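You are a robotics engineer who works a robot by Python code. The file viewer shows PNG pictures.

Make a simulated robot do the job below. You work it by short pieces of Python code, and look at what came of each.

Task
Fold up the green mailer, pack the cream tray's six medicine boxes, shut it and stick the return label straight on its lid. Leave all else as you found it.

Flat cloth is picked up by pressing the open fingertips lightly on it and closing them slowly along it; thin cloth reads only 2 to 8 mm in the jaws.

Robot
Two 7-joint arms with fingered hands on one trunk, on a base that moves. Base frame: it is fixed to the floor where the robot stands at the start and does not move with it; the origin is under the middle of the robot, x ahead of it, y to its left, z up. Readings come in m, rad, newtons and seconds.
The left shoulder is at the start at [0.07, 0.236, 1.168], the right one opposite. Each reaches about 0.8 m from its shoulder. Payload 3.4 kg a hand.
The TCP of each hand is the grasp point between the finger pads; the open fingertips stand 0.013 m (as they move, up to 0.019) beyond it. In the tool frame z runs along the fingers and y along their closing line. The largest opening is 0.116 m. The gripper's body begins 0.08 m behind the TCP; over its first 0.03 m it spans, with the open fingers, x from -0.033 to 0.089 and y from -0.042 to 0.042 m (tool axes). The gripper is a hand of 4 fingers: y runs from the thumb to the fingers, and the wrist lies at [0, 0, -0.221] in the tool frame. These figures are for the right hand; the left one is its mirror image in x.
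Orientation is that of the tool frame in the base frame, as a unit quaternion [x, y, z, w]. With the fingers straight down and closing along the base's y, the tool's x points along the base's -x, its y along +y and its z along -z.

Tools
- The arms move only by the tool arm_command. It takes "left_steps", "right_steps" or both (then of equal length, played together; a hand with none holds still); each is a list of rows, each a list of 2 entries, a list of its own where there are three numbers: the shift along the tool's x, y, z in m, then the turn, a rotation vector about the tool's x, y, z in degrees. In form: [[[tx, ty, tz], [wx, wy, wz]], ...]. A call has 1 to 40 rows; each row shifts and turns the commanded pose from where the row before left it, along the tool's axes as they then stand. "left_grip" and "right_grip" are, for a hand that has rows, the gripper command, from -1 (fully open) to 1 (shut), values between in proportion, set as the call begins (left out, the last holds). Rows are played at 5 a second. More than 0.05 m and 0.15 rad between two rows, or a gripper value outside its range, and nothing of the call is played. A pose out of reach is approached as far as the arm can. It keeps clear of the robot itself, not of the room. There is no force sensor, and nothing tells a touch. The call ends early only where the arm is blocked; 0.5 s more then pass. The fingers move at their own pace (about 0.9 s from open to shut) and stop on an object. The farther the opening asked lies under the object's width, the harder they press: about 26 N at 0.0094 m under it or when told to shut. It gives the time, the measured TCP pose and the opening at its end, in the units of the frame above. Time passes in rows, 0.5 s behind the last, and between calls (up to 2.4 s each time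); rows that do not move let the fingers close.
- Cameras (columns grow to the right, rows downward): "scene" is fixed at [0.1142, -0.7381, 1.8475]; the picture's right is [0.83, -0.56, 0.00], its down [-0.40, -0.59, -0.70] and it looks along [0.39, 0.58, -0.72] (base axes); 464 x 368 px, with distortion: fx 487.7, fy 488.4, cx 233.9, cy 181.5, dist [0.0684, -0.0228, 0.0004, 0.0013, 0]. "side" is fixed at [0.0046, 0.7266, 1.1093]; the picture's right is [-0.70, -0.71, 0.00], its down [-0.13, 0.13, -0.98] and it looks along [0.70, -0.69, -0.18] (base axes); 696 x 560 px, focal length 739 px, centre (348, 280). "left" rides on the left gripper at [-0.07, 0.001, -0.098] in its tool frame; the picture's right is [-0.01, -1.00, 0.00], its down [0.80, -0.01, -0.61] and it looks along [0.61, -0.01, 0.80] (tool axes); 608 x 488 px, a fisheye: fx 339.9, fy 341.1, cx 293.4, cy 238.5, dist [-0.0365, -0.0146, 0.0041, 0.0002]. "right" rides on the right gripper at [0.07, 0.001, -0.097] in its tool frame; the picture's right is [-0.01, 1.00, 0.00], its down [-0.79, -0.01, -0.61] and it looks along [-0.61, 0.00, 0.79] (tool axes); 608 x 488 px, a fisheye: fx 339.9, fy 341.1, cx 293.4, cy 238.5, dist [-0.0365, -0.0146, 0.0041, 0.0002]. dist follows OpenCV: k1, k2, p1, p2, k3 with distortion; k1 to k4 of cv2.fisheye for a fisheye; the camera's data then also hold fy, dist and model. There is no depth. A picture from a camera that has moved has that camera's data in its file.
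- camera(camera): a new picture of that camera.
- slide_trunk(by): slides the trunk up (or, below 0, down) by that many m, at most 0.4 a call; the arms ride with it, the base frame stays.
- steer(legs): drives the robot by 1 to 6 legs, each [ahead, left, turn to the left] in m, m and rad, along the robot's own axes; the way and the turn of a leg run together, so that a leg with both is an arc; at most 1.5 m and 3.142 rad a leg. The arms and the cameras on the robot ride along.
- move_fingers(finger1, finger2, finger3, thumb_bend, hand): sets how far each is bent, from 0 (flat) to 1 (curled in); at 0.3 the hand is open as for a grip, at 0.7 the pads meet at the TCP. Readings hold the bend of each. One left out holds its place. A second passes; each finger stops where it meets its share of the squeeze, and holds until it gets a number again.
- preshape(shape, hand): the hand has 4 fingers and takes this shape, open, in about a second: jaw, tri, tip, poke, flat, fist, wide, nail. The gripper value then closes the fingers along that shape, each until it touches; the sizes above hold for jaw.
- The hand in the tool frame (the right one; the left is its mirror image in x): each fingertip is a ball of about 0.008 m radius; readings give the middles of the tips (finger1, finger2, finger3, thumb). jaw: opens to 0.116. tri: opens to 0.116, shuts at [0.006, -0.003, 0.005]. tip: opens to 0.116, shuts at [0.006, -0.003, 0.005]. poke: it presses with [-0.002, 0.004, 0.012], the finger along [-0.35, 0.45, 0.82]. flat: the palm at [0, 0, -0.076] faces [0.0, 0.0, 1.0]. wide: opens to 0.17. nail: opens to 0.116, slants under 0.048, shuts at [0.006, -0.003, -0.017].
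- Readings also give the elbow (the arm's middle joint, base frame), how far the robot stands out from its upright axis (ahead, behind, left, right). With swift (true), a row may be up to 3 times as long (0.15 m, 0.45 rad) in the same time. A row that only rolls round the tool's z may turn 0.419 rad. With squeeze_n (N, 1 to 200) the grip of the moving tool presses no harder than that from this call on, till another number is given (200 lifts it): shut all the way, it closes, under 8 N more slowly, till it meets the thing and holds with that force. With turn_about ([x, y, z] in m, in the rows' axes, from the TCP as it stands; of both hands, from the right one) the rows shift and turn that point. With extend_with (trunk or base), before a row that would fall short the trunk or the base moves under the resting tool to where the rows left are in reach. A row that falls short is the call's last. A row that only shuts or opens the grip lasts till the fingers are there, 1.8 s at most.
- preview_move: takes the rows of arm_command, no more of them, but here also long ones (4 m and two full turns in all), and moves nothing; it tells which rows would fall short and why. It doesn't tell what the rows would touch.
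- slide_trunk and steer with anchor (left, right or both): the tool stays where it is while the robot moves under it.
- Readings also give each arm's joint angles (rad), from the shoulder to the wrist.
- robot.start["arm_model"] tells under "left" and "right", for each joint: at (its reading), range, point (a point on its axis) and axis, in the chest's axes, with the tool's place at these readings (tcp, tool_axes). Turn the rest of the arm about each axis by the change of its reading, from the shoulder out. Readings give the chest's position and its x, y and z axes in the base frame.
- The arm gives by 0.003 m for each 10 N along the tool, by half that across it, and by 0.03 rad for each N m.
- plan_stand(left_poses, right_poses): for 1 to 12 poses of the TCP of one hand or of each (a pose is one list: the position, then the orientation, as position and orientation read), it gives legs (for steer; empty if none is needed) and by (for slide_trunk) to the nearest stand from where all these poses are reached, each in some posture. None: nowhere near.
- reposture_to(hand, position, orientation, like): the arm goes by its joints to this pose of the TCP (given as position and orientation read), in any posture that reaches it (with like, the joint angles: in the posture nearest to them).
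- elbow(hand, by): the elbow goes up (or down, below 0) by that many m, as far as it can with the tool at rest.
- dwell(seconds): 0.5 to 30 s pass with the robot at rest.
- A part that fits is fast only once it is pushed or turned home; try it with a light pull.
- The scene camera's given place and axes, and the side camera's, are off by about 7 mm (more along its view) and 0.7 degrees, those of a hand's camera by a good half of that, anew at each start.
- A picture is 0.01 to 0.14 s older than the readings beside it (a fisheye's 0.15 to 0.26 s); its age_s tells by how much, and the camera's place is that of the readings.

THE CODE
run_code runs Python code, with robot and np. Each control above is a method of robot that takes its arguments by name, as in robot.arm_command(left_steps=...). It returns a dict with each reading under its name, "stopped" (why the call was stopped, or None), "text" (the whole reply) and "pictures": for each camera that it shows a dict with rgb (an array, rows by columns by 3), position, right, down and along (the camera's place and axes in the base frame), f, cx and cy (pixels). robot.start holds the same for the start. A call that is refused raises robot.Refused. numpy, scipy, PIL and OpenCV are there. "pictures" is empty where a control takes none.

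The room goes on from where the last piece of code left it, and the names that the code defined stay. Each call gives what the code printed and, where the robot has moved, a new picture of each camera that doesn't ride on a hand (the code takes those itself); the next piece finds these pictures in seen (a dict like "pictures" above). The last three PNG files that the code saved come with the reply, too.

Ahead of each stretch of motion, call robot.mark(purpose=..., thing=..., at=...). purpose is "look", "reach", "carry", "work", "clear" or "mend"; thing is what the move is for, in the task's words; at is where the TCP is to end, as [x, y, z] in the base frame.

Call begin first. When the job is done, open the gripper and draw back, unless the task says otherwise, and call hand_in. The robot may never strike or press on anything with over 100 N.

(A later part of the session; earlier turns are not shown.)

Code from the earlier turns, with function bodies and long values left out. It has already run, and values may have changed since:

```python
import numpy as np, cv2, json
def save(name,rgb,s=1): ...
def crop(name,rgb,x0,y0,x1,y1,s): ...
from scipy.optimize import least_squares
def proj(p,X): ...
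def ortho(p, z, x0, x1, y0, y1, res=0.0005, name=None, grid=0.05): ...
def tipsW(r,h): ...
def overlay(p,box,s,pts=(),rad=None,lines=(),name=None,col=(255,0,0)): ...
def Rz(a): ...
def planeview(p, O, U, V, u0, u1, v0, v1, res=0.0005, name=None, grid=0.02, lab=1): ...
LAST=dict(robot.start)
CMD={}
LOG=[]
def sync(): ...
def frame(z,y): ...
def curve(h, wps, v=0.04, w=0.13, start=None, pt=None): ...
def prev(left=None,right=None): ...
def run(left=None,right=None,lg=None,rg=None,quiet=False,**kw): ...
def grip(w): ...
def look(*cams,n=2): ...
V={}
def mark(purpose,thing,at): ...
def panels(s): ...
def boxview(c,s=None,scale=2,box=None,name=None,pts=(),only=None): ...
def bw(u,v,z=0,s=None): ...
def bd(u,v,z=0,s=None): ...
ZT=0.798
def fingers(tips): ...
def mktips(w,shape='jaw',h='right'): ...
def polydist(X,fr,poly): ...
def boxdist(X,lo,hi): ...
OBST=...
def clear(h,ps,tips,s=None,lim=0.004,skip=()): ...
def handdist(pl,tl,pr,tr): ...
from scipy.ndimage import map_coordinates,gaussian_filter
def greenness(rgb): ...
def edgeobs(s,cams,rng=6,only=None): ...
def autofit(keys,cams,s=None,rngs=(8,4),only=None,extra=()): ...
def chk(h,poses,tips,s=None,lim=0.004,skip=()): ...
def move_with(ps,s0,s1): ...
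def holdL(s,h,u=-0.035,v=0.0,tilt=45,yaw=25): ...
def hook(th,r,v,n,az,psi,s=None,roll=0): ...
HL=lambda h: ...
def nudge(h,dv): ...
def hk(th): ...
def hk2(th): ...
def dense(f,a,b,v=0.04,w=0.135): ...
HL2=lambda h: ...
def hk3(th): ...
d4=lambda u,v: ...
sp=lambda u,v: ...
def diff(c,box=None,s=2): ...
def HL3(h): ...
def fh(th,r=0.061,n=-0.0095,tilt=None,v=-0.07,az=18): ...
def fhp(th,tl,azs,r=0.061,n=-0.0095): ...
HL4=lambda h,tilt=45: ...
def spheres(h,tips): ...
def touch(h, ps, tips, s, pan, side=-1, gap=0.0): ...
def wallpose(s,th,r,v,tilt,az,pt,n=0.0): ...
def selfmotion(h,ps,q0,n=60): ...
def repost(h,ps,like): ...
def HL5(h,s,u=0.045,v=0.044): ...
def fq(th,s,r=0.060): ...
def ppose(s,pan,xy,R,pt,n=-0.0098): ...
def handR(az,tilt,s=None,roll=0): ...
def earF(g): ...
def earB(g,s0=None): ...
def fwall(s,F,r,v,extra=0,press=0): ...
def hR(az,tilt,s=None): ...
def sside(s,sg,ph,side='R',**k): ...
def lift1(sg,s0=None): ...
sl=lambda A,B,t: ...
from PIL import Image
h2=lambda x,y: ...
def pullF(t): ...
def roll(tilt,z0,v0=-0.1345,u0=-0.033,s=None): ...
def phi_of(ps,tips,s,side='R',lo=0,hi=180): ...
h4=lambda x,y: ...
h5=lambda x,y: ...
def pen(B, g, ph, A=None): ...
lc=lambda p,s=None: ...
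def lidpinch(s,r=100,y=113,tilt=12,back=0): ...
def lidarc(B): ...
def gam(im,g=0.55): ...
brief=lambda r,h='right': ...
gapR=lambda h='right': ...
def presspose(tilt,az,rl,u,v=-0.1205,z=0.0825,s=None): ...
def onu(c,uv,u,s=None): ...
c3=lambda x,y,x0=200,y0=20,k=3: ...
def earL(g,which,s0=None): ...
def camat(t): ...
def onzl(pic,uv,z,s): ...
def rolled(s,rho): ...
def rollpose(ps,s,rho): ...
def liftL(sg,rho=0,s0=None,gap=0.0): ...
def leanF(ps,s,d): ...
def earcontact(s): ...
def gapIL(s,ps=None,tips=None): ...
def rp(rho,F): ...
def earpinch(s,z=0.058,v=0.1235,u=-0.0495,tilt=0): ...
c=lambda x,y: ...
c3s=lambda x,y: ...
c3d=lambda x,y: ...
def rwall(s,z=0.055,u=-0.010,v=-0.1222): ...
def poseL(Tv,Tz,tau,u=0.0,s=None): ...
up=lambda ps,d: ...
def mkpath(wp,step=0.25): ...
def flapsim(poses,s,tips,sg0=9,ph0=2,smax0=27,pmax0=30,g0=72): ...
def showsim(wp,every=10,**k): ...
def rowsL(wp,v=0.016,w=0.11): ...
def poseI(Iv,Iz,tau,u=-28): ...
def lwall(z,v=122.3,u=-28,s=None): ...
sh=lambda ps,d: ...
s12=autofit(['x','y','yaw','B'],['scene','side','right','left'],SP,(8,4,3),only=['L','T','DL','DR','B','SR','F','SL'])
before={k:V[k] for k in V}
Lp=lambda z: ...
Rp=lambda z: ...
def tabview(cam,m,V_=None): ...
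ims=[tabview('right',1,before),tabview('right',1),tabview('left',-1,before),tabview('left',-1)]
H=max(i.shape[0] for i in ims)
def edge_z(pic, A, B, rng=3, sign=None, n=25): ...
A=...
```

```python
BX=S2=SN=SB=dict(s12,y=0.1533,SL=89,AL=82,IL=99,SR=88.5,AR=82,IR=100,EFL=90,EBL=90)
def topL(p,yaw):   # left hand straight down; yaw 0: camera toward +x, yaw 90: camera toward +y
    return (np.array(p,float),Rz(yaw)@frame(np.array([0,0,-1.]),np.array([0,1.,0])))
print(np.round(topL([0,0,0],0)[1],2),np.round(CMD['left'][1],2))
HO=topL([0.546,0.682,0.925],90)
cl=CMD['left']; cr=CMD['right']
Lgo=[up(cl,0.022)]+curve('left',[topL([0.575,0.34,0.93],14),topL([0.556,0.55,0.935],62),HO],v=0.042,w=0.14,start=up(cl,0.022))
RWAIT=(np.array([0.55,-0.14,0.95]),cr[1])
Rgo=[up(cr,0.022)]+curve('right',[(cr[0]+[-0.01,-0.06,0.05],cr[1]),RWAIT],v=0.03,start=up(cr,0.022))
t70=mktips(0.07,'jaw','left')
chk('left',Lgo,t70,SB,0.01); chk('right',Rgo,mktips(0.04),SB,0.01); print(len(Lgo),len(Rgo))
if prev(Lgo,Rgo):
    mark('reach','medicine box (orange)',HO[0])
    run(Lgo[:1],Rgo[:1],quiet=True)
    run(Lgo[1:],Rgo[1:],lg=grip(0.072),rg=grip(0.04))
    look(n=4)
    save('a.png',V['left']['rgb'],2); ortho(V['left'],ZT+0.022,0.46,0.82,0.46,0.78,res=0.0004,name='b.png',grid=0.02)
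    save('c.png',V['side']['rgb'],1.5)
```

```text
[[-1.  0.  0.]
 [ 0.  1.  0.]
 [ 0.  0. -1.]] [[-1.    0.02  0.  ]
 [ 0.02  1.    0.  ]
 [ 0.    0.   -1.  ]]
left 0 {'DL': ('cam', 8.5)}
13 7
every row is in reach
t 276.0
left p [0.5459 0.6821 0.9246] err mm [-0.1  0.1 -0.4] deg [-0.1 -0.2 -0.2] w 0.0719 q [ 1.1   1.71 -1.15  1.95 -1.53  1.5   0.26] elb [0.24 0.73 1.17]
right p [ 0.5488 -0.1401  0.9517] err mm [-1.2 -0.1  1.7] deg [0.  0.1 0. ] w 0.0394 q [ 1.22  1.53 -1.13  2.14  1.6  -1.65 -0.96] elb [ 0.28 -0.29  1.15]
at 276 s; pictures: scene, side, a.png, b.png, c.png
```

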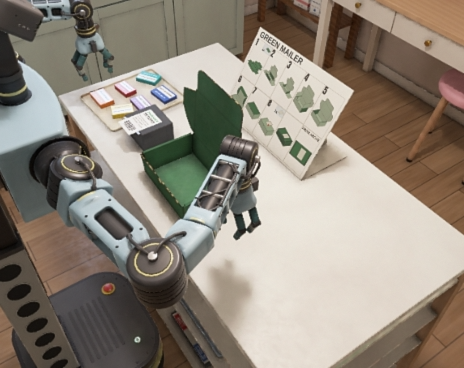

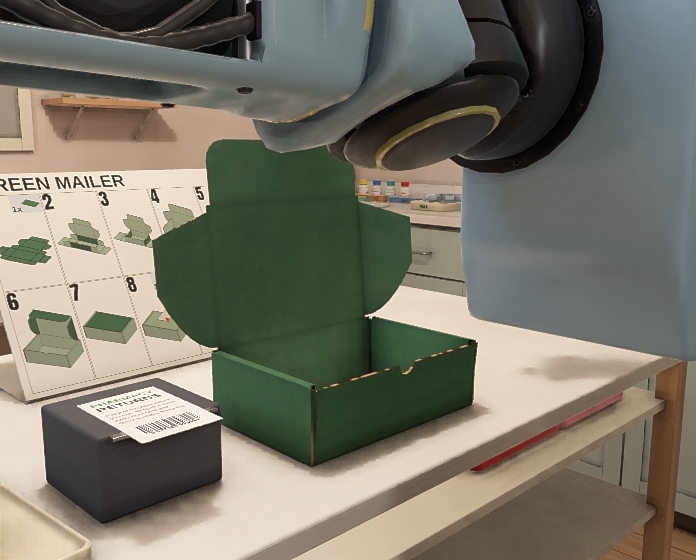

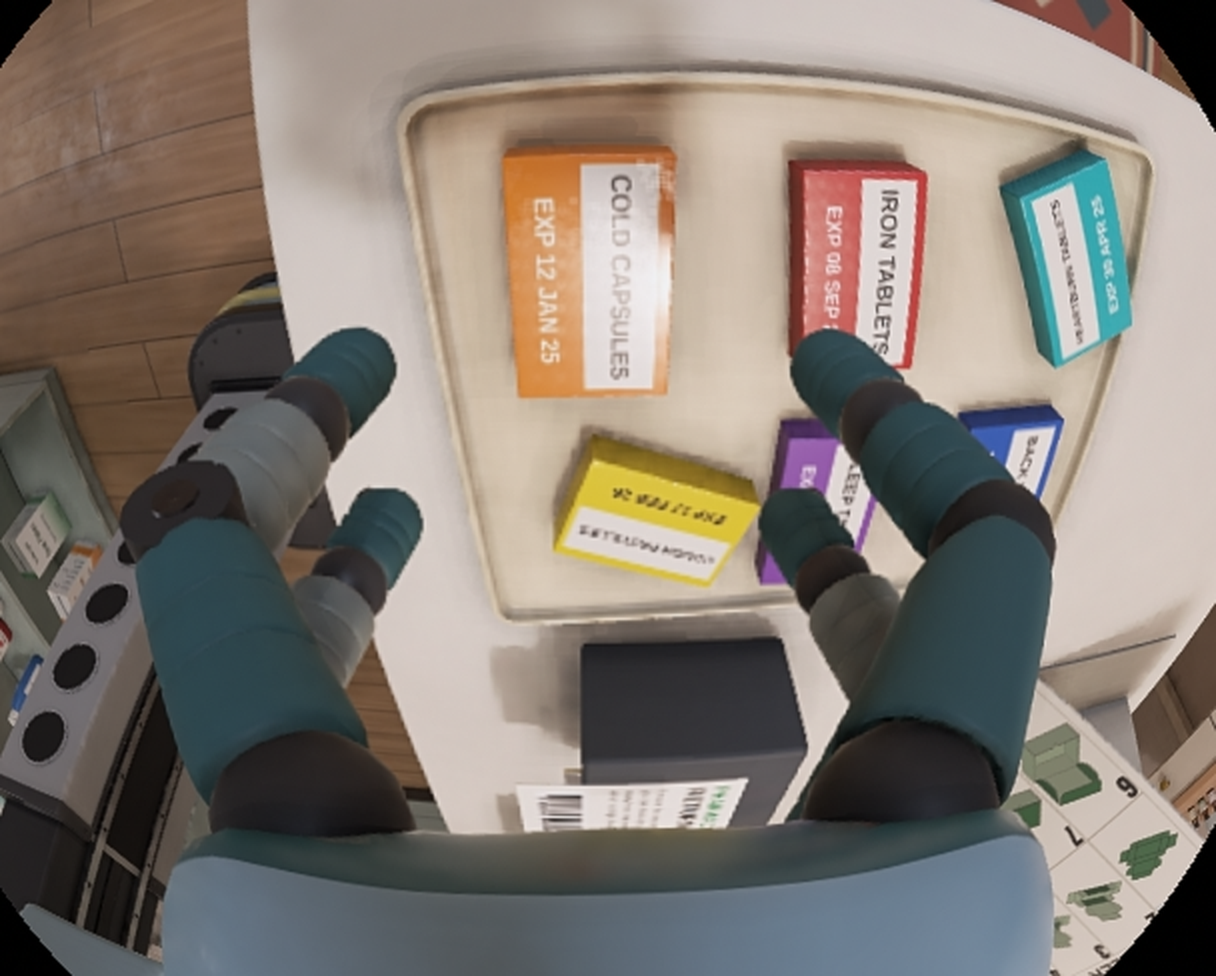

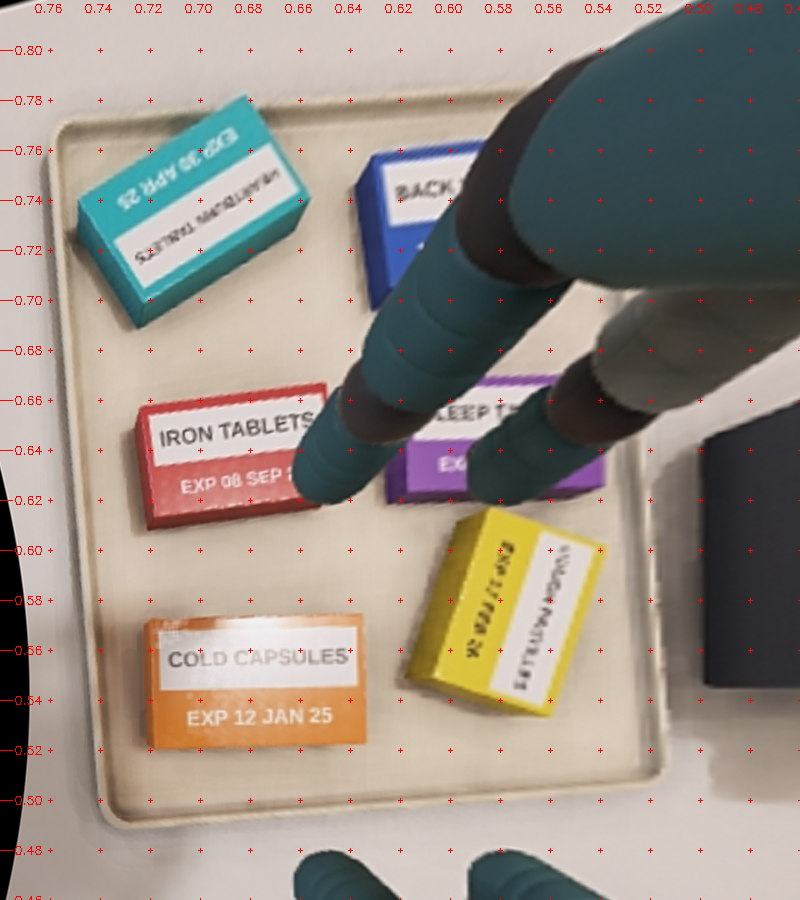

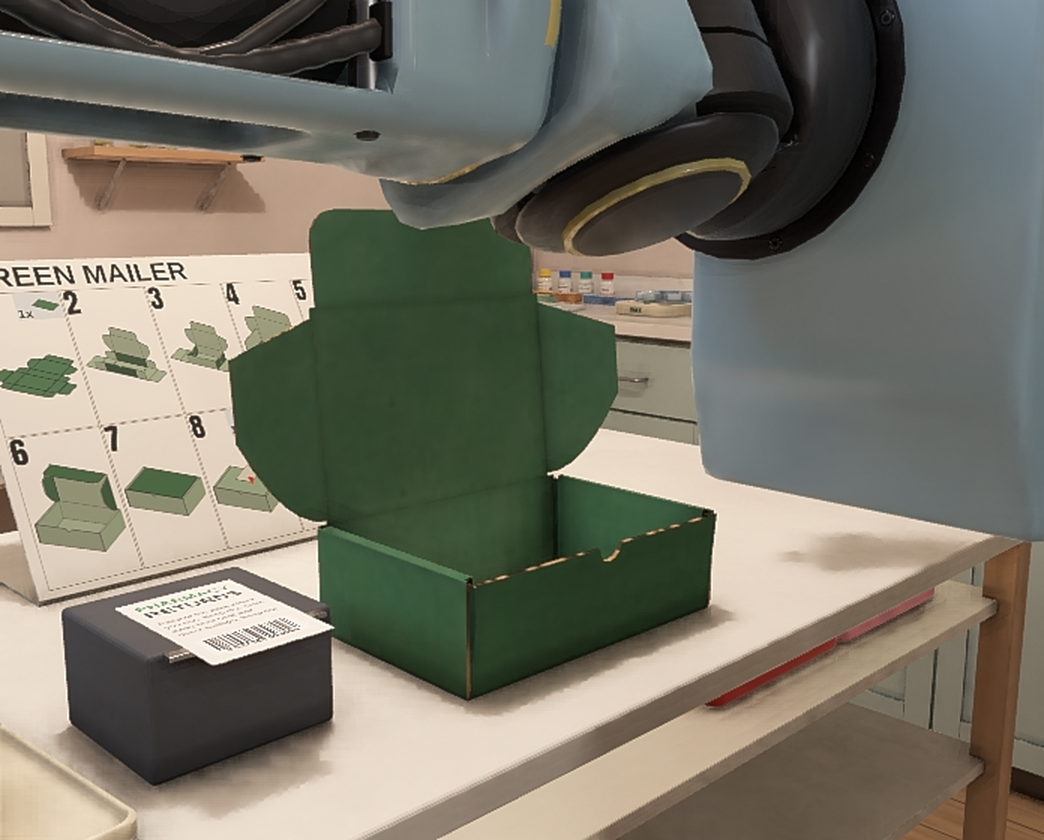

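```python
look('scene',n=8)
crop('a.png',V['scene']['rgb'],75,60,195,135,10)
crop('b.png',V['left']['rgb'],240,60,430,310,5)
crop('c.png',V['left']['rgb'],420,60,590,300,5)
TRAY0={k:V[k] for k in V}
```

```text
at 276 s; pictures: a.png, b.png, c.png
```

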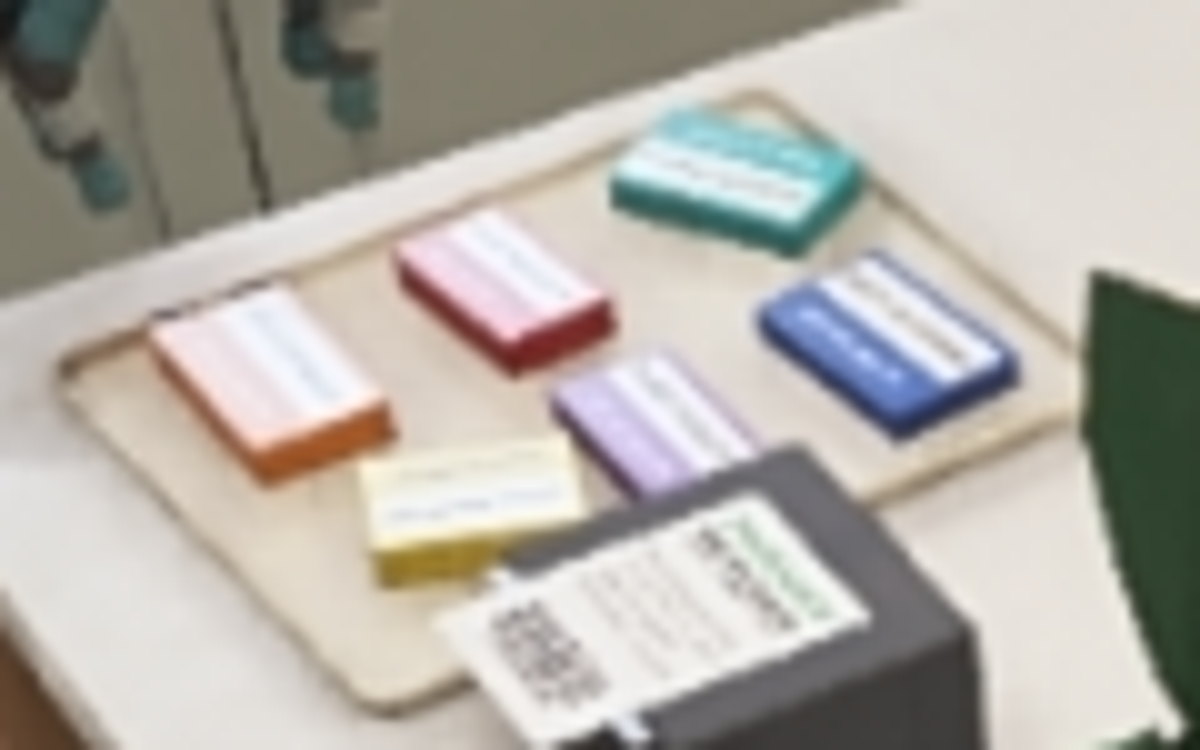

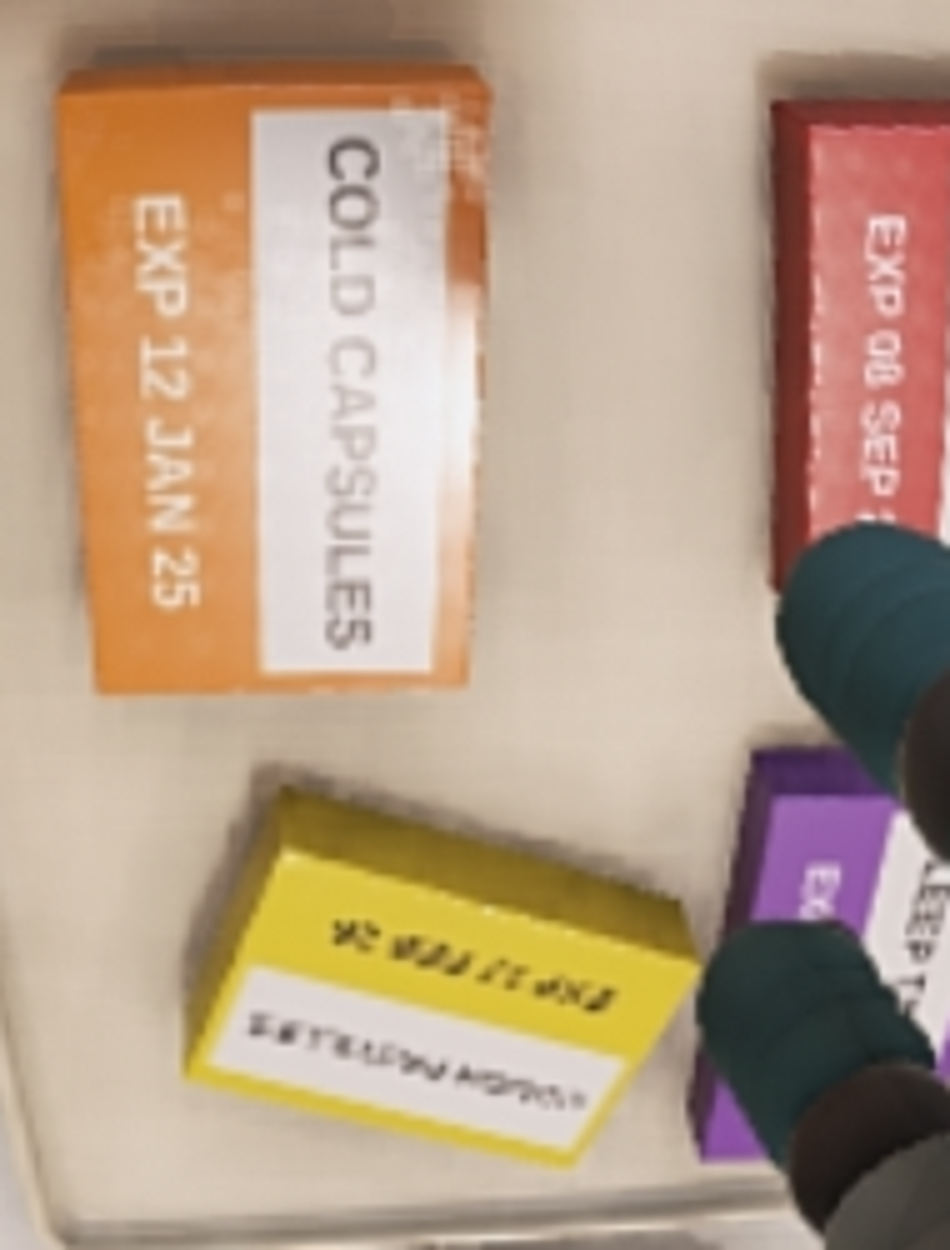

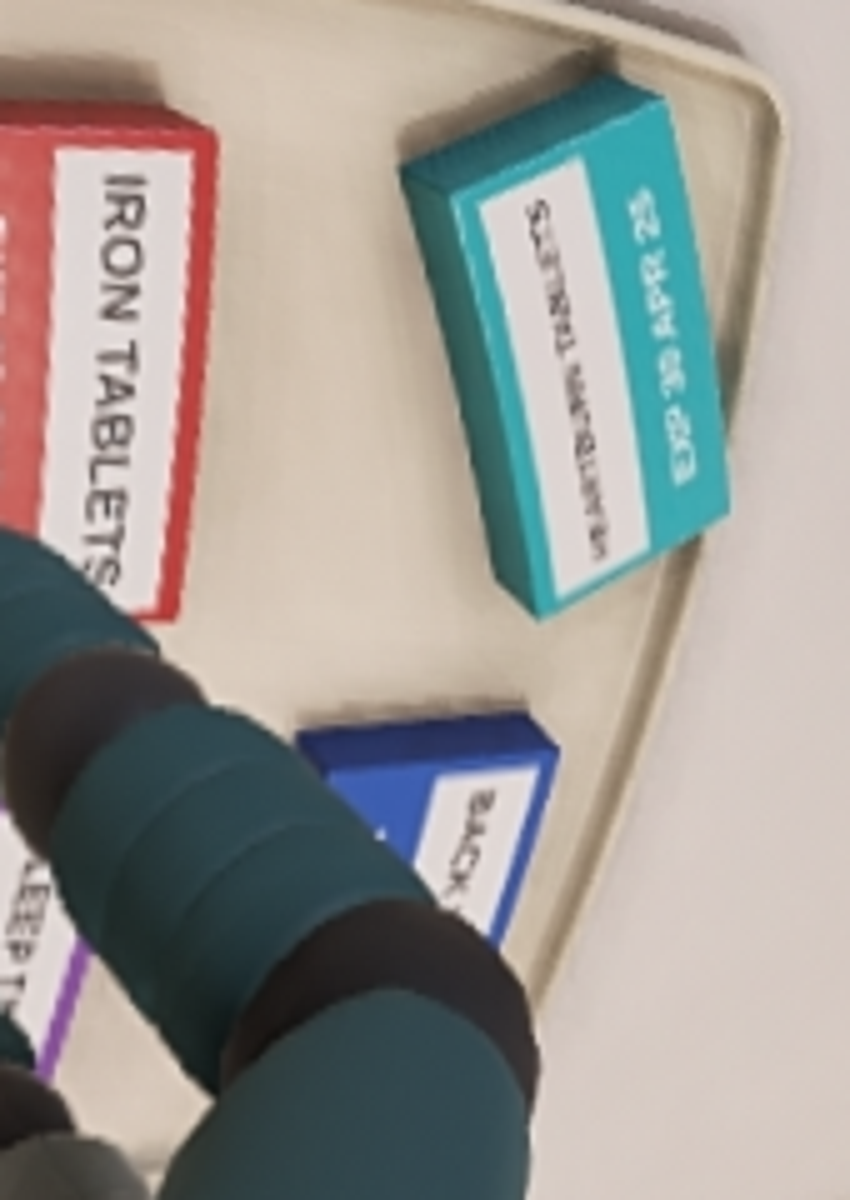

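```python
cb=lambda x,y:('left',c3(x,y,240,60,5)); cc=lambda x,y:('left',c3(x,y,420,60,5)); ca=lambda x,y:('scene',c3(x,y,75,60,10))
OB={'orange':[((-1,1,1),cb(57,92)),((1,1,1),cb(493,88)),((1,-1,1),cb(468,686)),((-1,-1,1),cb(96,694)),((-1,1,0),cb(72,68)),((1,1,0),cb(472,66)),((-1,1,1),ca(150,328)),((1,1,1),ca(280,280)),((1,-1,1),ca(390,397)),((-1,-1,1),ca(252,450)),((-1,-1,0),ca(262,487)),((1,-1,0),ca(400,435))],
'red':[((-1,1,1),cb(808,124)),((1,1,1),cc(219,131)),((1,-1,1),cc(178,622)),((-1,1,0),cb(771,100)),((1,1,0),cc(167,106)),((-1,1,1),ca(393,248)),((1,1,1),ca(497,205)),((1,-1,1),ca(612,296)),((-1,-1,1),ca(503,342)),((-1,-1,0),ca(512,380)),((1,-1,0),ca(620,330))],
'teal':[((-1,1,1),cc(448,194)),((1,1,1),cc(664,98)),((1,-1,1),cc(731,513)),((-1,-1,1),cc(541,621)),((-1,1,0),cc(400,167)),((1,1,0),cc(610,72)),((-1,-1,0),cc(497,577)),((-1,1,1),ca(608,175)),((1,1,1),ca(678,105)),((1,-1,1),ca(862,155)),((-1,-1,1),ca(790,226)),((-1,-1,0),ca(797,258)),((-1,1,0),ca(612,208))],
'yellow':[((1,1,1),cb(280,851)),((1,-1,1),cb(700,966)),((-1,-1,1),cb(574,1168)),((-1,1,1),cb(185,1079)),((1,1,0),cb(283,787)),((1,-1,0),cb(678,902)),((1,1,1),ca(357,458)),((1,-1,1),ca(568,432)),((-1,-1,1),ca(588,517)),((-1,1,1),ca(372,552)),((-1,1,0),ca(380,590))],
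'purple':[((-1,1,1),cb(772,796)),((-1,-1,1),cb(702,1161)),((-1,1,0),cb(753,751)),((-1,-1,0),cb(689,1105)),((-1,1,1),ca(550,390)),((1,1,1),ca(665,345))],
'blue':[((1,1,1),cc(560,748)),((1,1,0),cc(527,712)),((-1,1,0),cc(297,732)),((-1,1,1),cc(328,770)),((-1,1,1),ca(757,308)),((1,1,1),ca(875,250)),((1,-1,1),ca(1018,352)),((-1,-1,1),ca(892,412)),((-1,-1,0),ca(900,440)),((1,-1,0),ca(1022,382))]}
MB={'orange':[0.548,0.677,0,0.052,0.086,0.02],'red':[0.64,0.685,5,0.044,0.074,0.02],'teal':[0.735,0.70,32,0.047,0.08,0.02],'yellow':[0.575,0.57,75,0.045,0.07,0.02],'purple':[0.647,0.577,2,0.047,0.08,0.02],'blue':[0.733,0.585,7,0.055,0.086,0.02]}
def mcorner(b,k,z0): return np.array([b[0],b[1],z0])+Rz(b[2])@np.array([k[0]*b[3]/2,k[1]*b[4]/2,k[2]*b[5]])
names=list(MB)
def res(x):
    r=[]; z0=ZT+0.003; off={'scene':np.array([x[-4],x[-3],0])/1000,'left':np.array([0,0,x[-2]])/1000}
    for i,n in enumerate(names):
        b=np.array(MB[n])+x[6*i:6*i+6]*[.001,.001,1,.001,.001,.001]
        for k,(cam,uv) in OB[n]: r+=list((proj(TRAY0[cam],mcorner(b,k,z0)+off[cam])[0]-uv)*(1.5 if cam=='scene' else 1))
    return np.r_[r,x[:-4]*0.01,x[-4:]*0.3]
o=least_squares(res,np.zeros(40),loss='soft_l1'); print(np.round(o.x[-4:],1),np.round(np.abs(o.fun).max(),1),np.round(o.fun[:-40].std(),2))
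for i,n in enumerate(names):
    MB[n]=np.array(MB[n])+o.x[6*i:6*i+6]*[.001,.001,1,.001,.001,.001]; print(n,np.round(MB[n],4))
def mlines(b,z0=ZT+0.003):
    q=[(-1,-1),(1,-1),(1,1),(-1,1),(-1,-1)]
    return [[mcorner(b,k+(t,),z0) for k in q] for t in (0,1)]+[[mcorner(b,k+(0,),z0),mcorner(b,k+(1,),z0)] for k in q[:4]]
overlay(V['left'],(180,20,600,330),2.8,lines=sum([mlines(MB[n]) for n in names],[]),name='a.png')
SB=autofit(['x','y','yaw','B','F'],['scene','side'],SB,(6,3),only=['L','T','DL','DR','B','SR','F','SL'])
boxview('side',SB,2.5,(130,120,500,480),name='b.png')
```

```text
[-2.3  8.8  3.1  0. ] 2.6 0.25
orange [0.5478 0.6775 1.3337 0.0517 0.0842 0.0173]
red [0.6398 0.6845 7.252  0.0449 0.0747 0.0166]
teal [ 0.7418  0.7023 32.2497  0.0491  0.0794  0.0149]
yellow [ 0.5753  0.573  71.7311  0.0488  0.0714  0.017 ]
purple [0.6484 0.5767 1.8602 0.0458 0.079  0.0135]
blue [0.7406 0.5843 7.97   0.0542 0.0835 0.0122]
['scene', 'side'] 180 {'x': 0.5843, 'y': 0.1573, 'yaw': -0.9, 'B': 83.8, 'F': 85.7}
at 276 s; pictures: a.png, b.png
```

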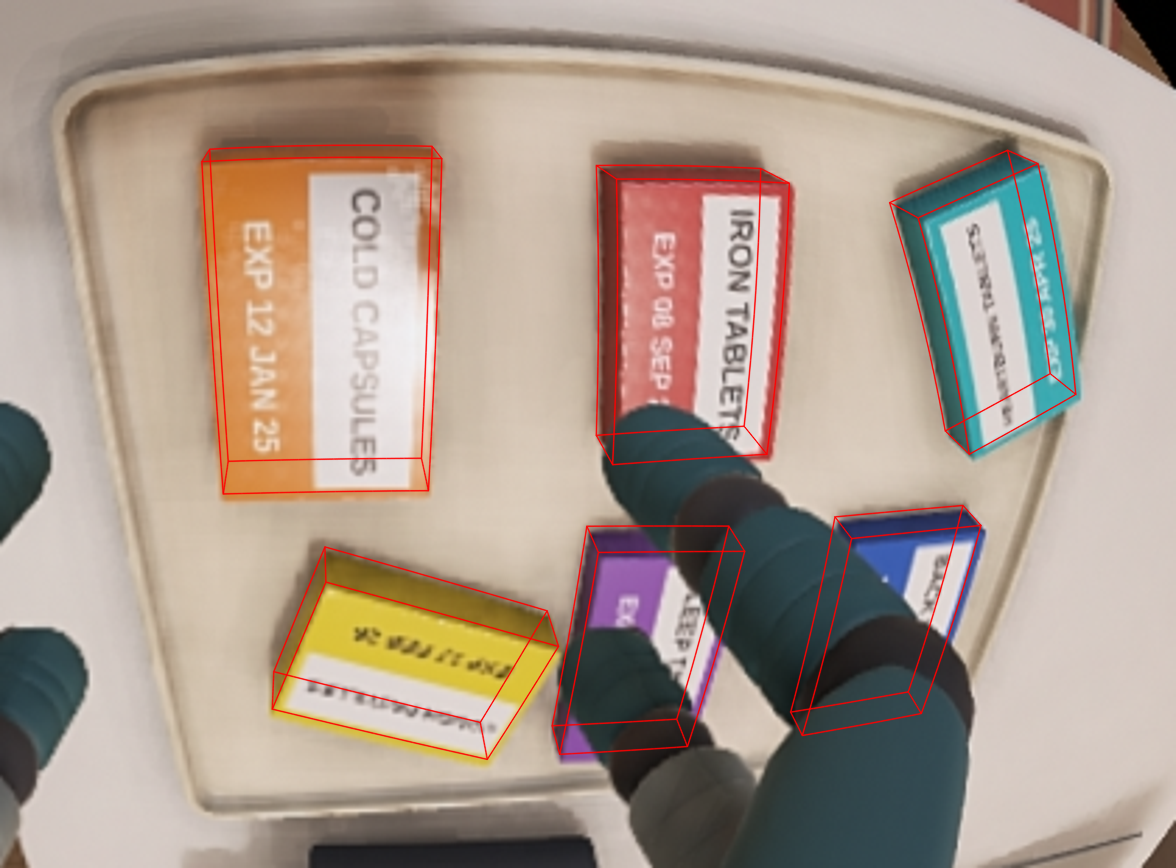

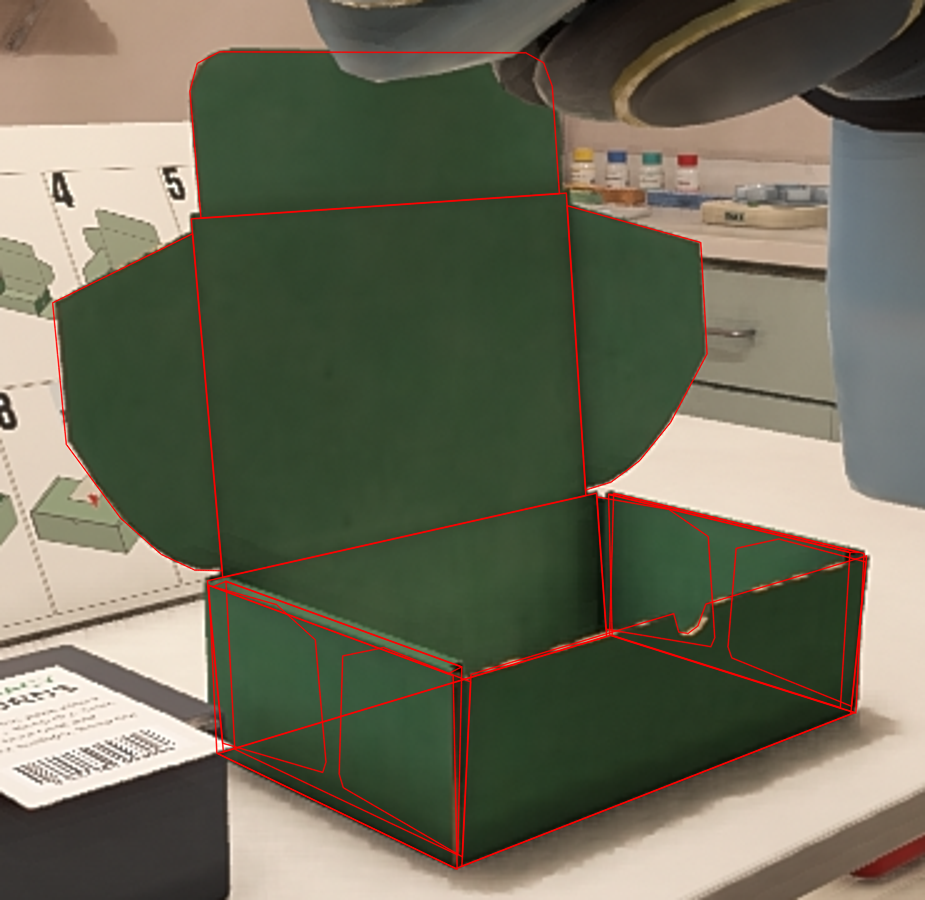

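```python
b=MB['orange']
def pickpose(b,ztip,along=0.0,lengthwise=False):
    yaw=b[2]+(0 if lengthwise else 90)
    p=np.array([b[0],b[1],ztip+0.005])+Rz(b[2])@np.array([0,along,0]); return topL(p,yaw)
Lq=[pickpose(b,z) for z in (0.893,0.866,0.845)]
run(Lq,lg=grip(0.064))
look('left',n=4); TRAY1=V['left']
overlay(V['left'],(0,0,608,488),2,lines=sum([mlines(MB[n]) for n in names],[]),name='a.png')
crop('b.png',V['left']['rgb'],200,90,420,400,4)
```

```text
t 277.2
left p [0.5474 0.6776 0.8501] err mm [-0.4  0.1  0.1] deg [-0.   0.2  0.1] w 0.0636 q [ 0.98  1.65 -1.25  1.92 -1.62  1.3   0.31] elb [0.26 0.73 1.16]
at 277 s; pictures: scene, side, a.png, b.png
```

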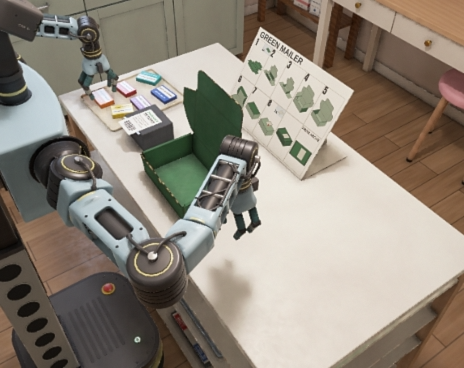

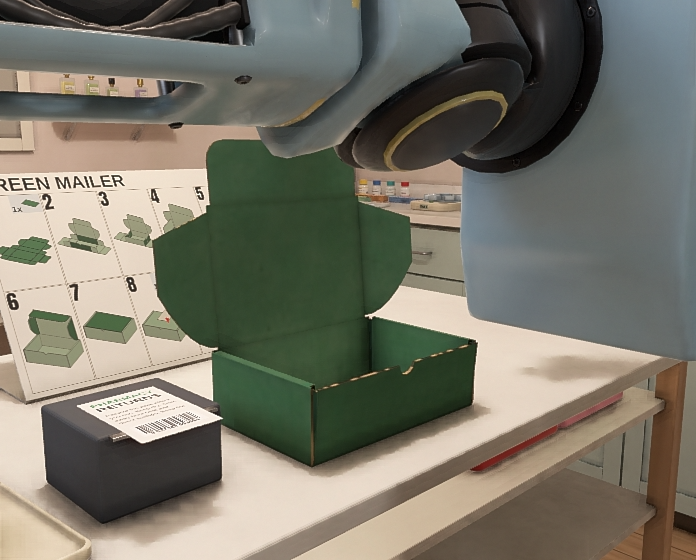

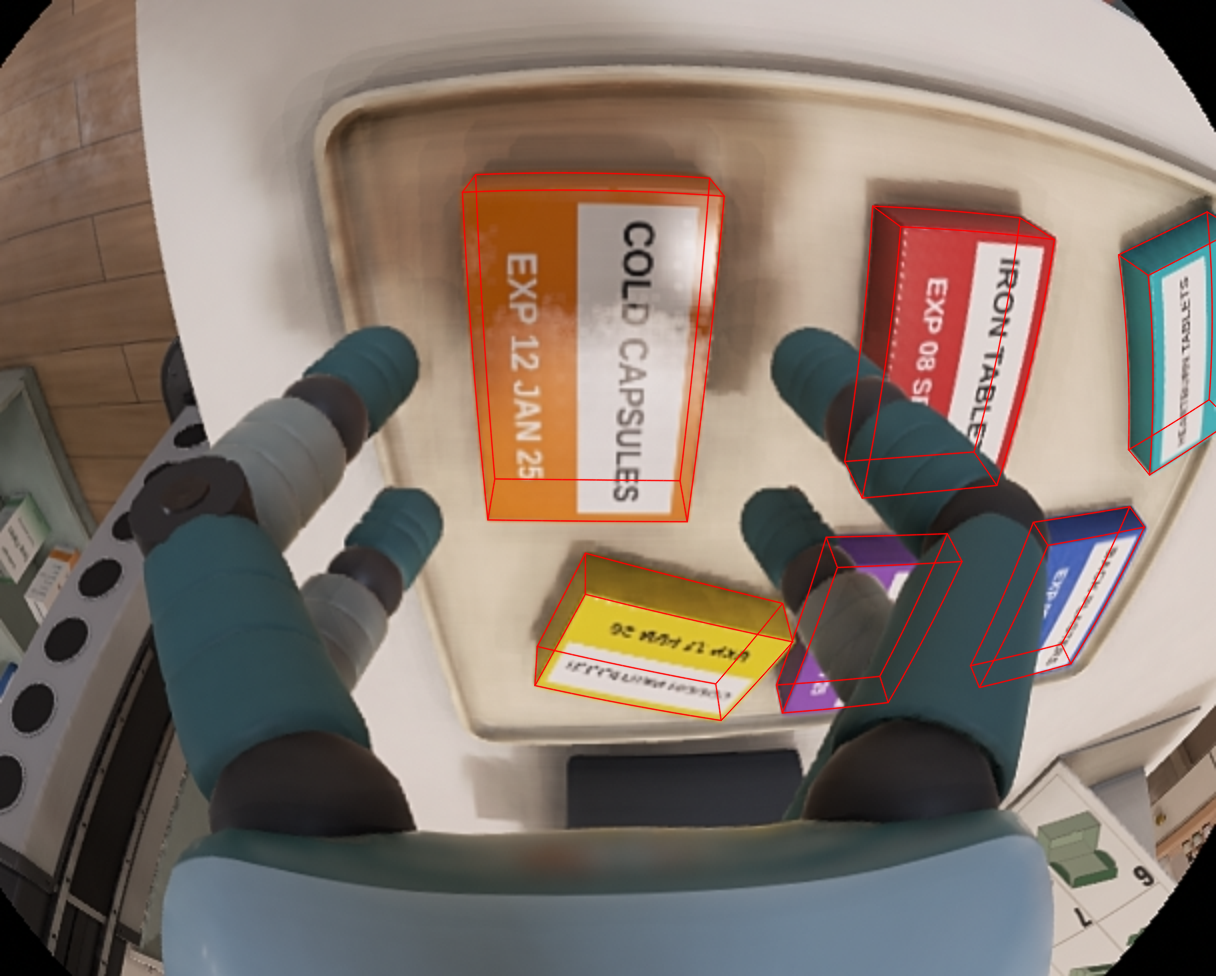

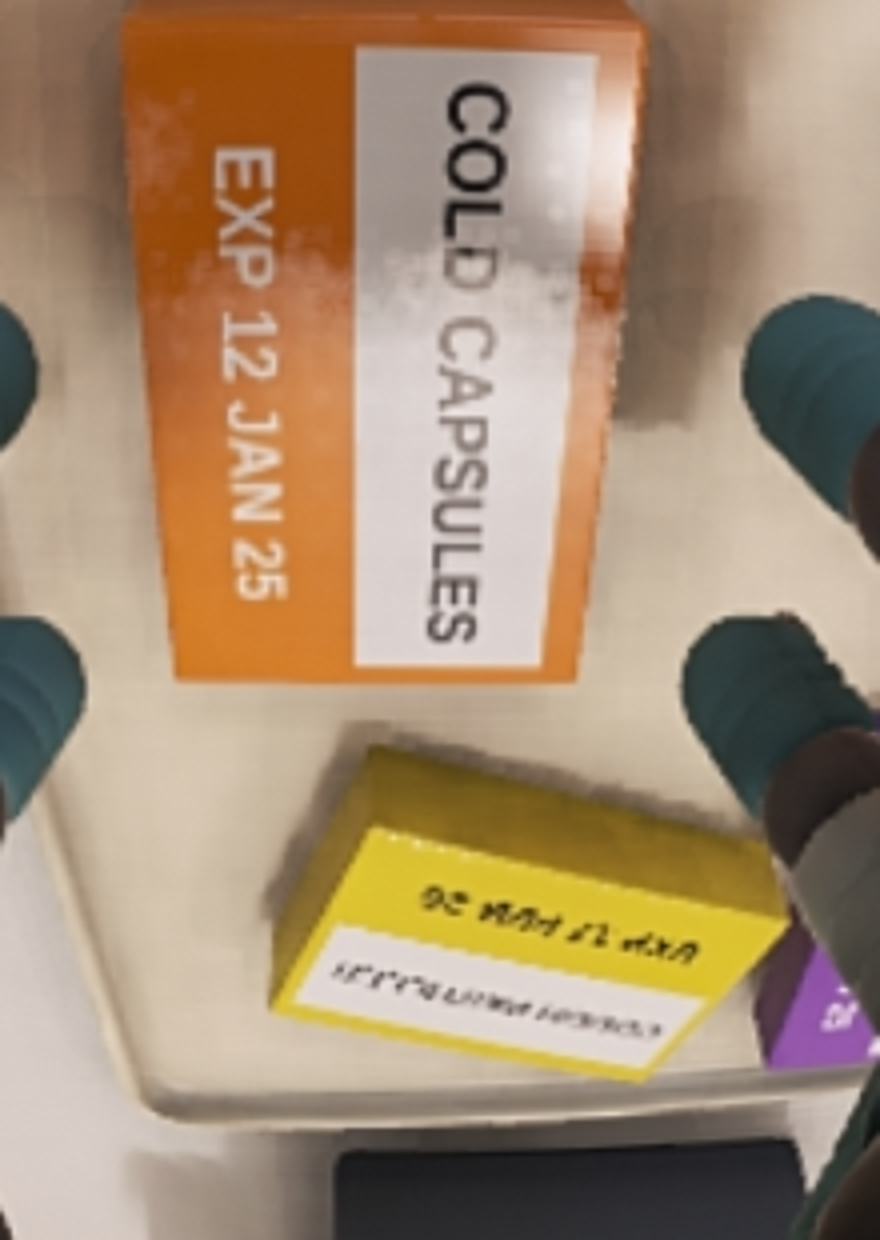

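```python
TRAY0['left1']=TRAY1
d1=lambda x,y:('left1',h2(x,y)); d2=lambda x,y:('left1',c3(x,y,200,90,4))
OB['orange']+=[((-1,1,1),d2(124,20)),((1,1,1),d2(649,28)),((1,-1,1),d2(577,682)),((-1,-1,1),d2(175,680)),((-1,1,0),d1(476,172)),((1,1,0),d1(711,176))]
OB['yellow']+=[((1,1,1),d2(373,826)),((1,-1,1),d2(790,918)),((-1,-1,1),d2(644,1082)),((-1,1,1),d2(269,1010)),((1,1,0),d2(372,745)),((1,-1,0),d2(768,842))]
OB['red']+=[((-1,1,1),d1(903,226)),((1,1,1),d1(1055,238)),((-1,1,0),d1(873,205)),((1,1,0),d1(1020,214))]
OB['teal']+=[((-1,1,1),d1(1150,274)),((-1,1,0),d1(1118,254)),((-1,-1,1),d1(1151,475)),((-1,-1,0),d1(1129,450))]
OB['blue']+=[((1,1,1),d1(1146,526)),((1,1,0),d1(1131,507))]
OB['purple']+=[((-1,-1,1),d2(771,1070)),((-1,1,0),d1(828,537))]
def res(x):
    r=[]; z0=ZT+0.003+x[-1]/1000; off={'scene':np.array([x[-4],x[-3],0])/1000,'left':0,'left1':0}
    for i,n in enumerate(names):
        b=np.array(MB[n])+x[6*i:6*i+6]*[.001,.001,1,.001,.001,.001]
        for k,(cam,uv) in OB[n]: r+=list((proj(TRAY0[cam],mcorner(b,k,z0)+off[cam])[0]-uv))
    return np.r_[r,x[:-4]*0.01,x[-4:]*0.03]
o=least_squares(res,np.zeros(40),loss='soft_l1'); print(np.round(o.x[-4:],1),np.round(np.abs(o.fun).max(),1),np.round(o.fun[:-40].std(),2))
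Z0=ZT+0.003+o.x[-1]/1000
for i,n in enumerate(names):
    MB[n]=np.array(MB[n])+o.x[6*i:6*i+6]*[.001,.001,1,.001,.001,.001]; print(n,np.round(MB[n],4))
print(Z0)
ortho(TRAY0['left'],Z0+0.008,0.46,0.82,0.46,0.78,res=0.0004,name='b.png',grid=0.02)
```

```text
[-3.4 18.6  0.  -4.9] 1.4 0.49
orange [0.548  0.6749 1.3829 0.0537 0.0878 0.0174]
red [0.6433 0.6822 7.4512 0.0462 0.0779 0.0174]
teal [ 0.7487  0.7006 32.2055  0.0504  0.0824  0.0156]
yellow [ 0.5767  0.5669 71.8534  0.051   0.0739  0.0175]
purple [0.6517 0.5705 1.9963 0.0459 0.082  0.0145]
blue [0.747  0.5809 7.6254 0.0567 0.0815 0.0126]
0.7961374099914101
at 277 s; pictures: b.png
```

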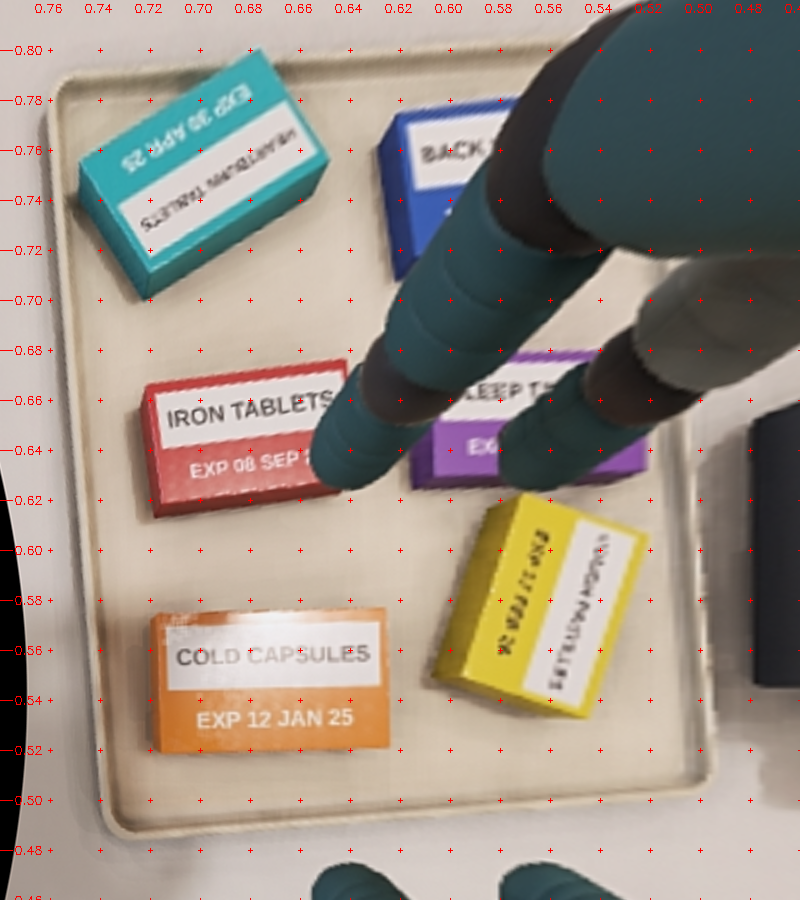

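```python
def res(x):
    r=[]; z0=ZT+0.003; off={'scene':np.array([x[-4],x[-3],0])/1000,'left':0,'left1':np.array([0,x[-2],x[-1]])/1000}
    for i,n in enumerate(names):
        b=np.array(MB[n])+x[6*i:6*i+6]*[.001,.001,1,.001,.001,.001]
        for k,(cam,uv) in OB[n]: r+=list((proj(TRAY0[cam],mcorner(b,k,z0)+off[cam])[0]-uv))
    return np.r_[r,x[:-4]*0.01,x[-4:]*0.03]
o=least_squares(res,np.zeros(40),loss='soft_l1'); print(np.round(o.x[-4:],1),np.round(o.fun[:-40].std(),2))
for i,n in enumerate(names):
    MB[n]=np.array(MB[n])+o.x[6*i:6*i+6]*[.001,.001,1,.001,.001,.001]; print(n,np.round(MB[n],4))
Z0=ZT+0.003
b=MB['orange']; G=pickpose(b,0.8100)
run([pickpose(b,0.824),G])
run([G],lg=1,squeeze_n=12)
print(gapR('left'),[np.round(p,4) for p in tipsW(LAST,'left')])
look('left'); overlay(V['left'],(0,0,608,488),2,lines=sum([mlines(MB[n]) for n in names],[]),name='a.png')
```

```text
[-3.7 10.2  0.7 -1.5] 0.31
orange [0.5479 0.6763 1.3561 0.0524 0.0854 0.0176]
red [0.6412 0.6834 7.5505 0.0451 0.0758 0.0172]
teal [ 0.7444  0.7015 32.3411  0.0498  0.0807  0.0153]
yellow [ 0.576   0.5706 71.8589  0.0499  0.0723  0.0171]
purple [0.6498 0.5742 2.0004 0.0457 0.0801 0.0141]
blue [0.743  0.583  7.6017 0.0552 0.0825 0.0123]
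t 278.1
left p [0.5475 0.6745 0.8168] err mm [-0.4 -1.8  1.8] deg [ 0.1 -0.1 -0.1] w 0.0637 q [ 0.93  1.61 -1.29  1.88 -1.66  1.22  0.32] elb [0.27 0.73 1.15]
t 278.9
left p [0.5478 0.6741 0.8171] err mm [-0.1 -2.2  2.1] deg [ 0.1 -0.2 -0.1] w 0.0506 q [ 0.93  1.61 -1.29  1.88 -1.66  1.22  0.32] elb [0.27 0.73 1.15]
67.4 [array([0.5133, 0.6915, 0.8124]), array([0.5155, 0.6541, 0.8121]), array([0.583 , 0.6564, 0.8122]), array([0.5805, 0.6944, 0.812 ])]
at 279 s; pictures: scene, side, a.png
```

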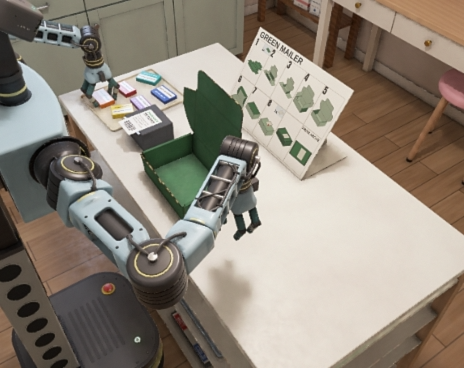

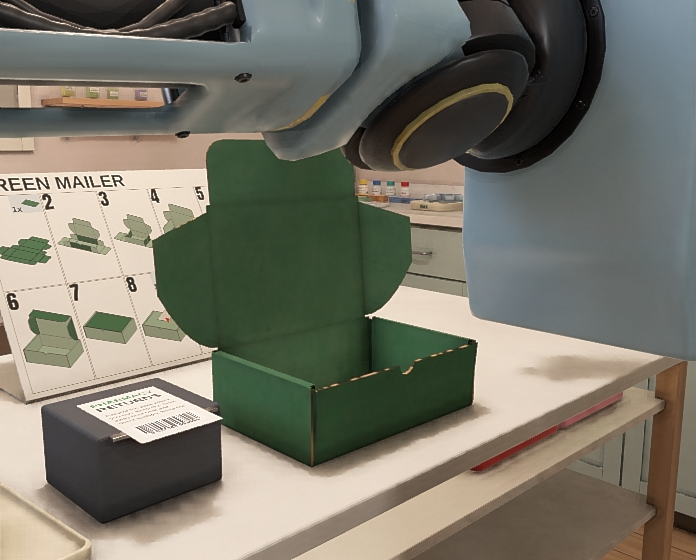

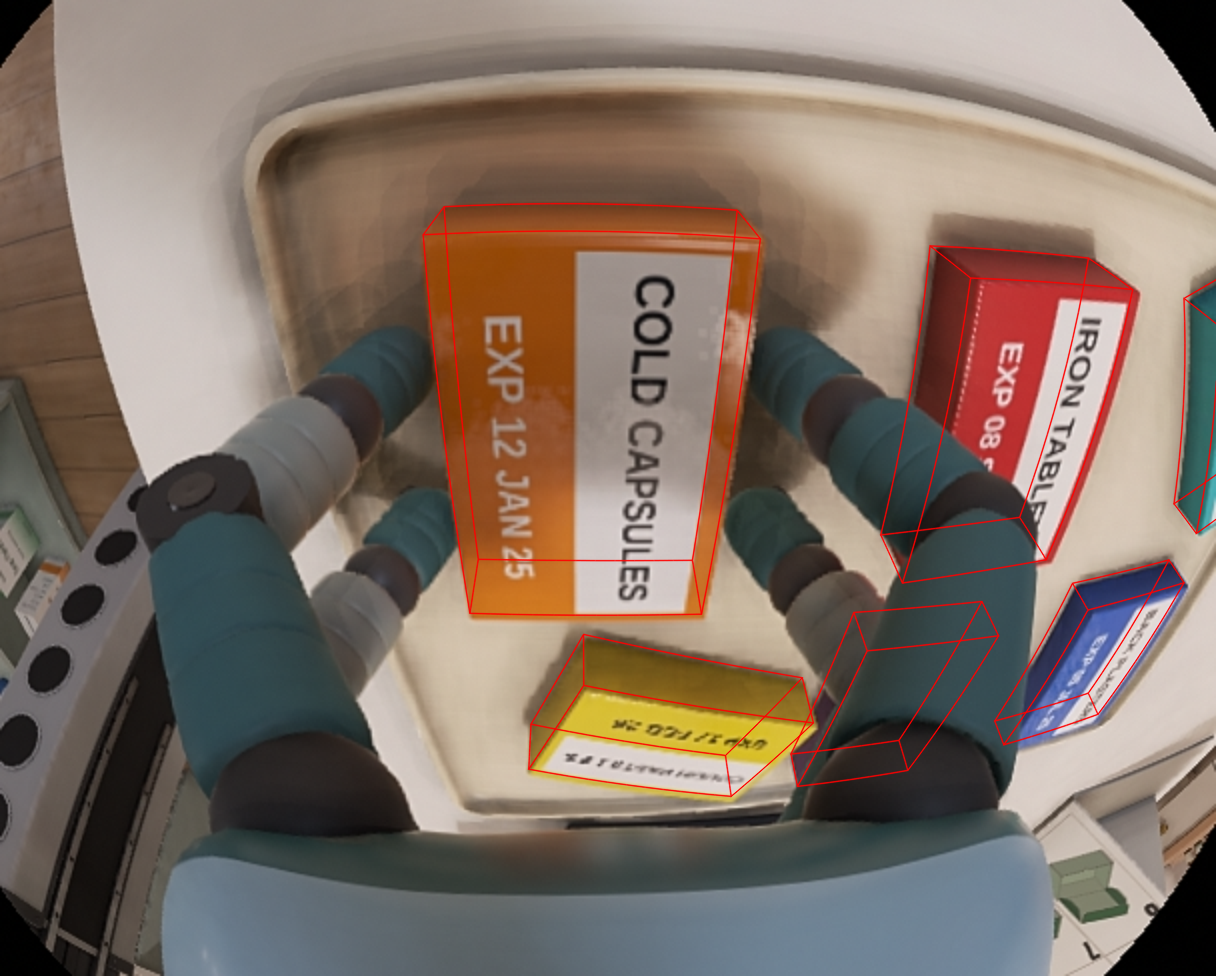

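```python
print(OBST)
BX=S2=SN=SB
ZTR=0.917
def placepose(v,zb,yaw=90,u=0.0,hang=0.0155):
    return topL(bw(u,v,0,SB)*[1,1,0]+[0,0,zb+hang],yaw+SB['yaw'])
def yawof(ps): return np.degrees(np.arctan2(-ps[1][1,0],-ps[1][0,0]))
def topath(A,B,down=0.03,zend=None):
    # up, across over dispenser and wall, down: one rounded path
    a,b=A[0],B[0]; ya,yb=yawof(A),yawof(B)
    if ya<-100: ya+=360
    if yb<-100: yb+=360
    tray,mail=(a,b) if a[1]>b[1] else (b,a); yt,ym=(ya,yb) if a[1]>b[1] else (yb,ya)
    lerp=lambda t:yt+(ym-yt)*t
    W=[topL([tray[0],tray[1],max(tray[2]+0.01,0.852)],yt),topL([tray[0]*0.93+0.07*0.585,tray[1]-0.012,0.897],lerp(0.08)),topL([tray[0]*0.6+0.4*0.585,tray[1]*0.6+0.4*0.40,ZTR+0.004],lerp(0.4)),
       topL([0.585,0.37,ZTR+0.006],lerp(0.82)),topL([mail[0],mail[1]+0.045,ZTR],ym),topL([mail[0],mail[1]+0.004,max(0.885,mail[2]+0.025)],ym),topL([mail[0],mail[1],mail[2]+0.012],ym)]
    if a[1]<b[1]: W=W[::-1]
    return curve('left',W,v=0.046,w=0.14,start=A)
def heldchk(poses,b,hang=0.0155):
    polys,FR=panels(SB); worst={}
    for ps in poses:
        Q=np.array([[sx*b[4]/2,sy*b[3]/2,hang] for sx in (-1,0,1) for sy in (-1,0,1)]); X=ps[0]+Q@ps[1].T
        D={k:polydist(X,FR[k],polys[k]).min() for k in polys if k!='base'}
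        D.update({k:boxdist(X,*OBST[k]).min() for k in OBST if k not in('table','tray')})
        for k,d in D.items():
            if d<0.012: worst[k]=min(worst.get(k,99),round(float(d)*1000,1))
    return worst
PA=placepose(-0.047,ZT+0.0024)
Lc1=topath(G,PA)+[PA]
t52=mktips(0.052,'jaw','left'); t62=mktips(0.062,'jaw','left')
chk('left',Lc1[1:],t52,SB,0.008,skip=('base',)); print(heldchk(Lc1,b),len(Lc1))
by=MB['yellow']; HY=pickpose(by,0.836)
Lb1=topath(PA,HY)+[HY]
chk('left',Lb1,t62,SB,0.008,skip=('base',)); print(len(Lb1))
prev(Lc1+Lb1)
```

```text
{'table': ([0.432, -0.482, 0.755], [1.11, 0.8, 0.798]), 'disp': ([0.535, 0.355, 0.798], [0.645, 0.485, 0.875]), 'card': ([0.865, -0.012, 0.798], [1.06, 0.42, 1.08])}
left 15 {'table': ('f1_nail', 3.7)}
{} 17
17
every row is in reach
at 279 s; pictures: scene, side
```

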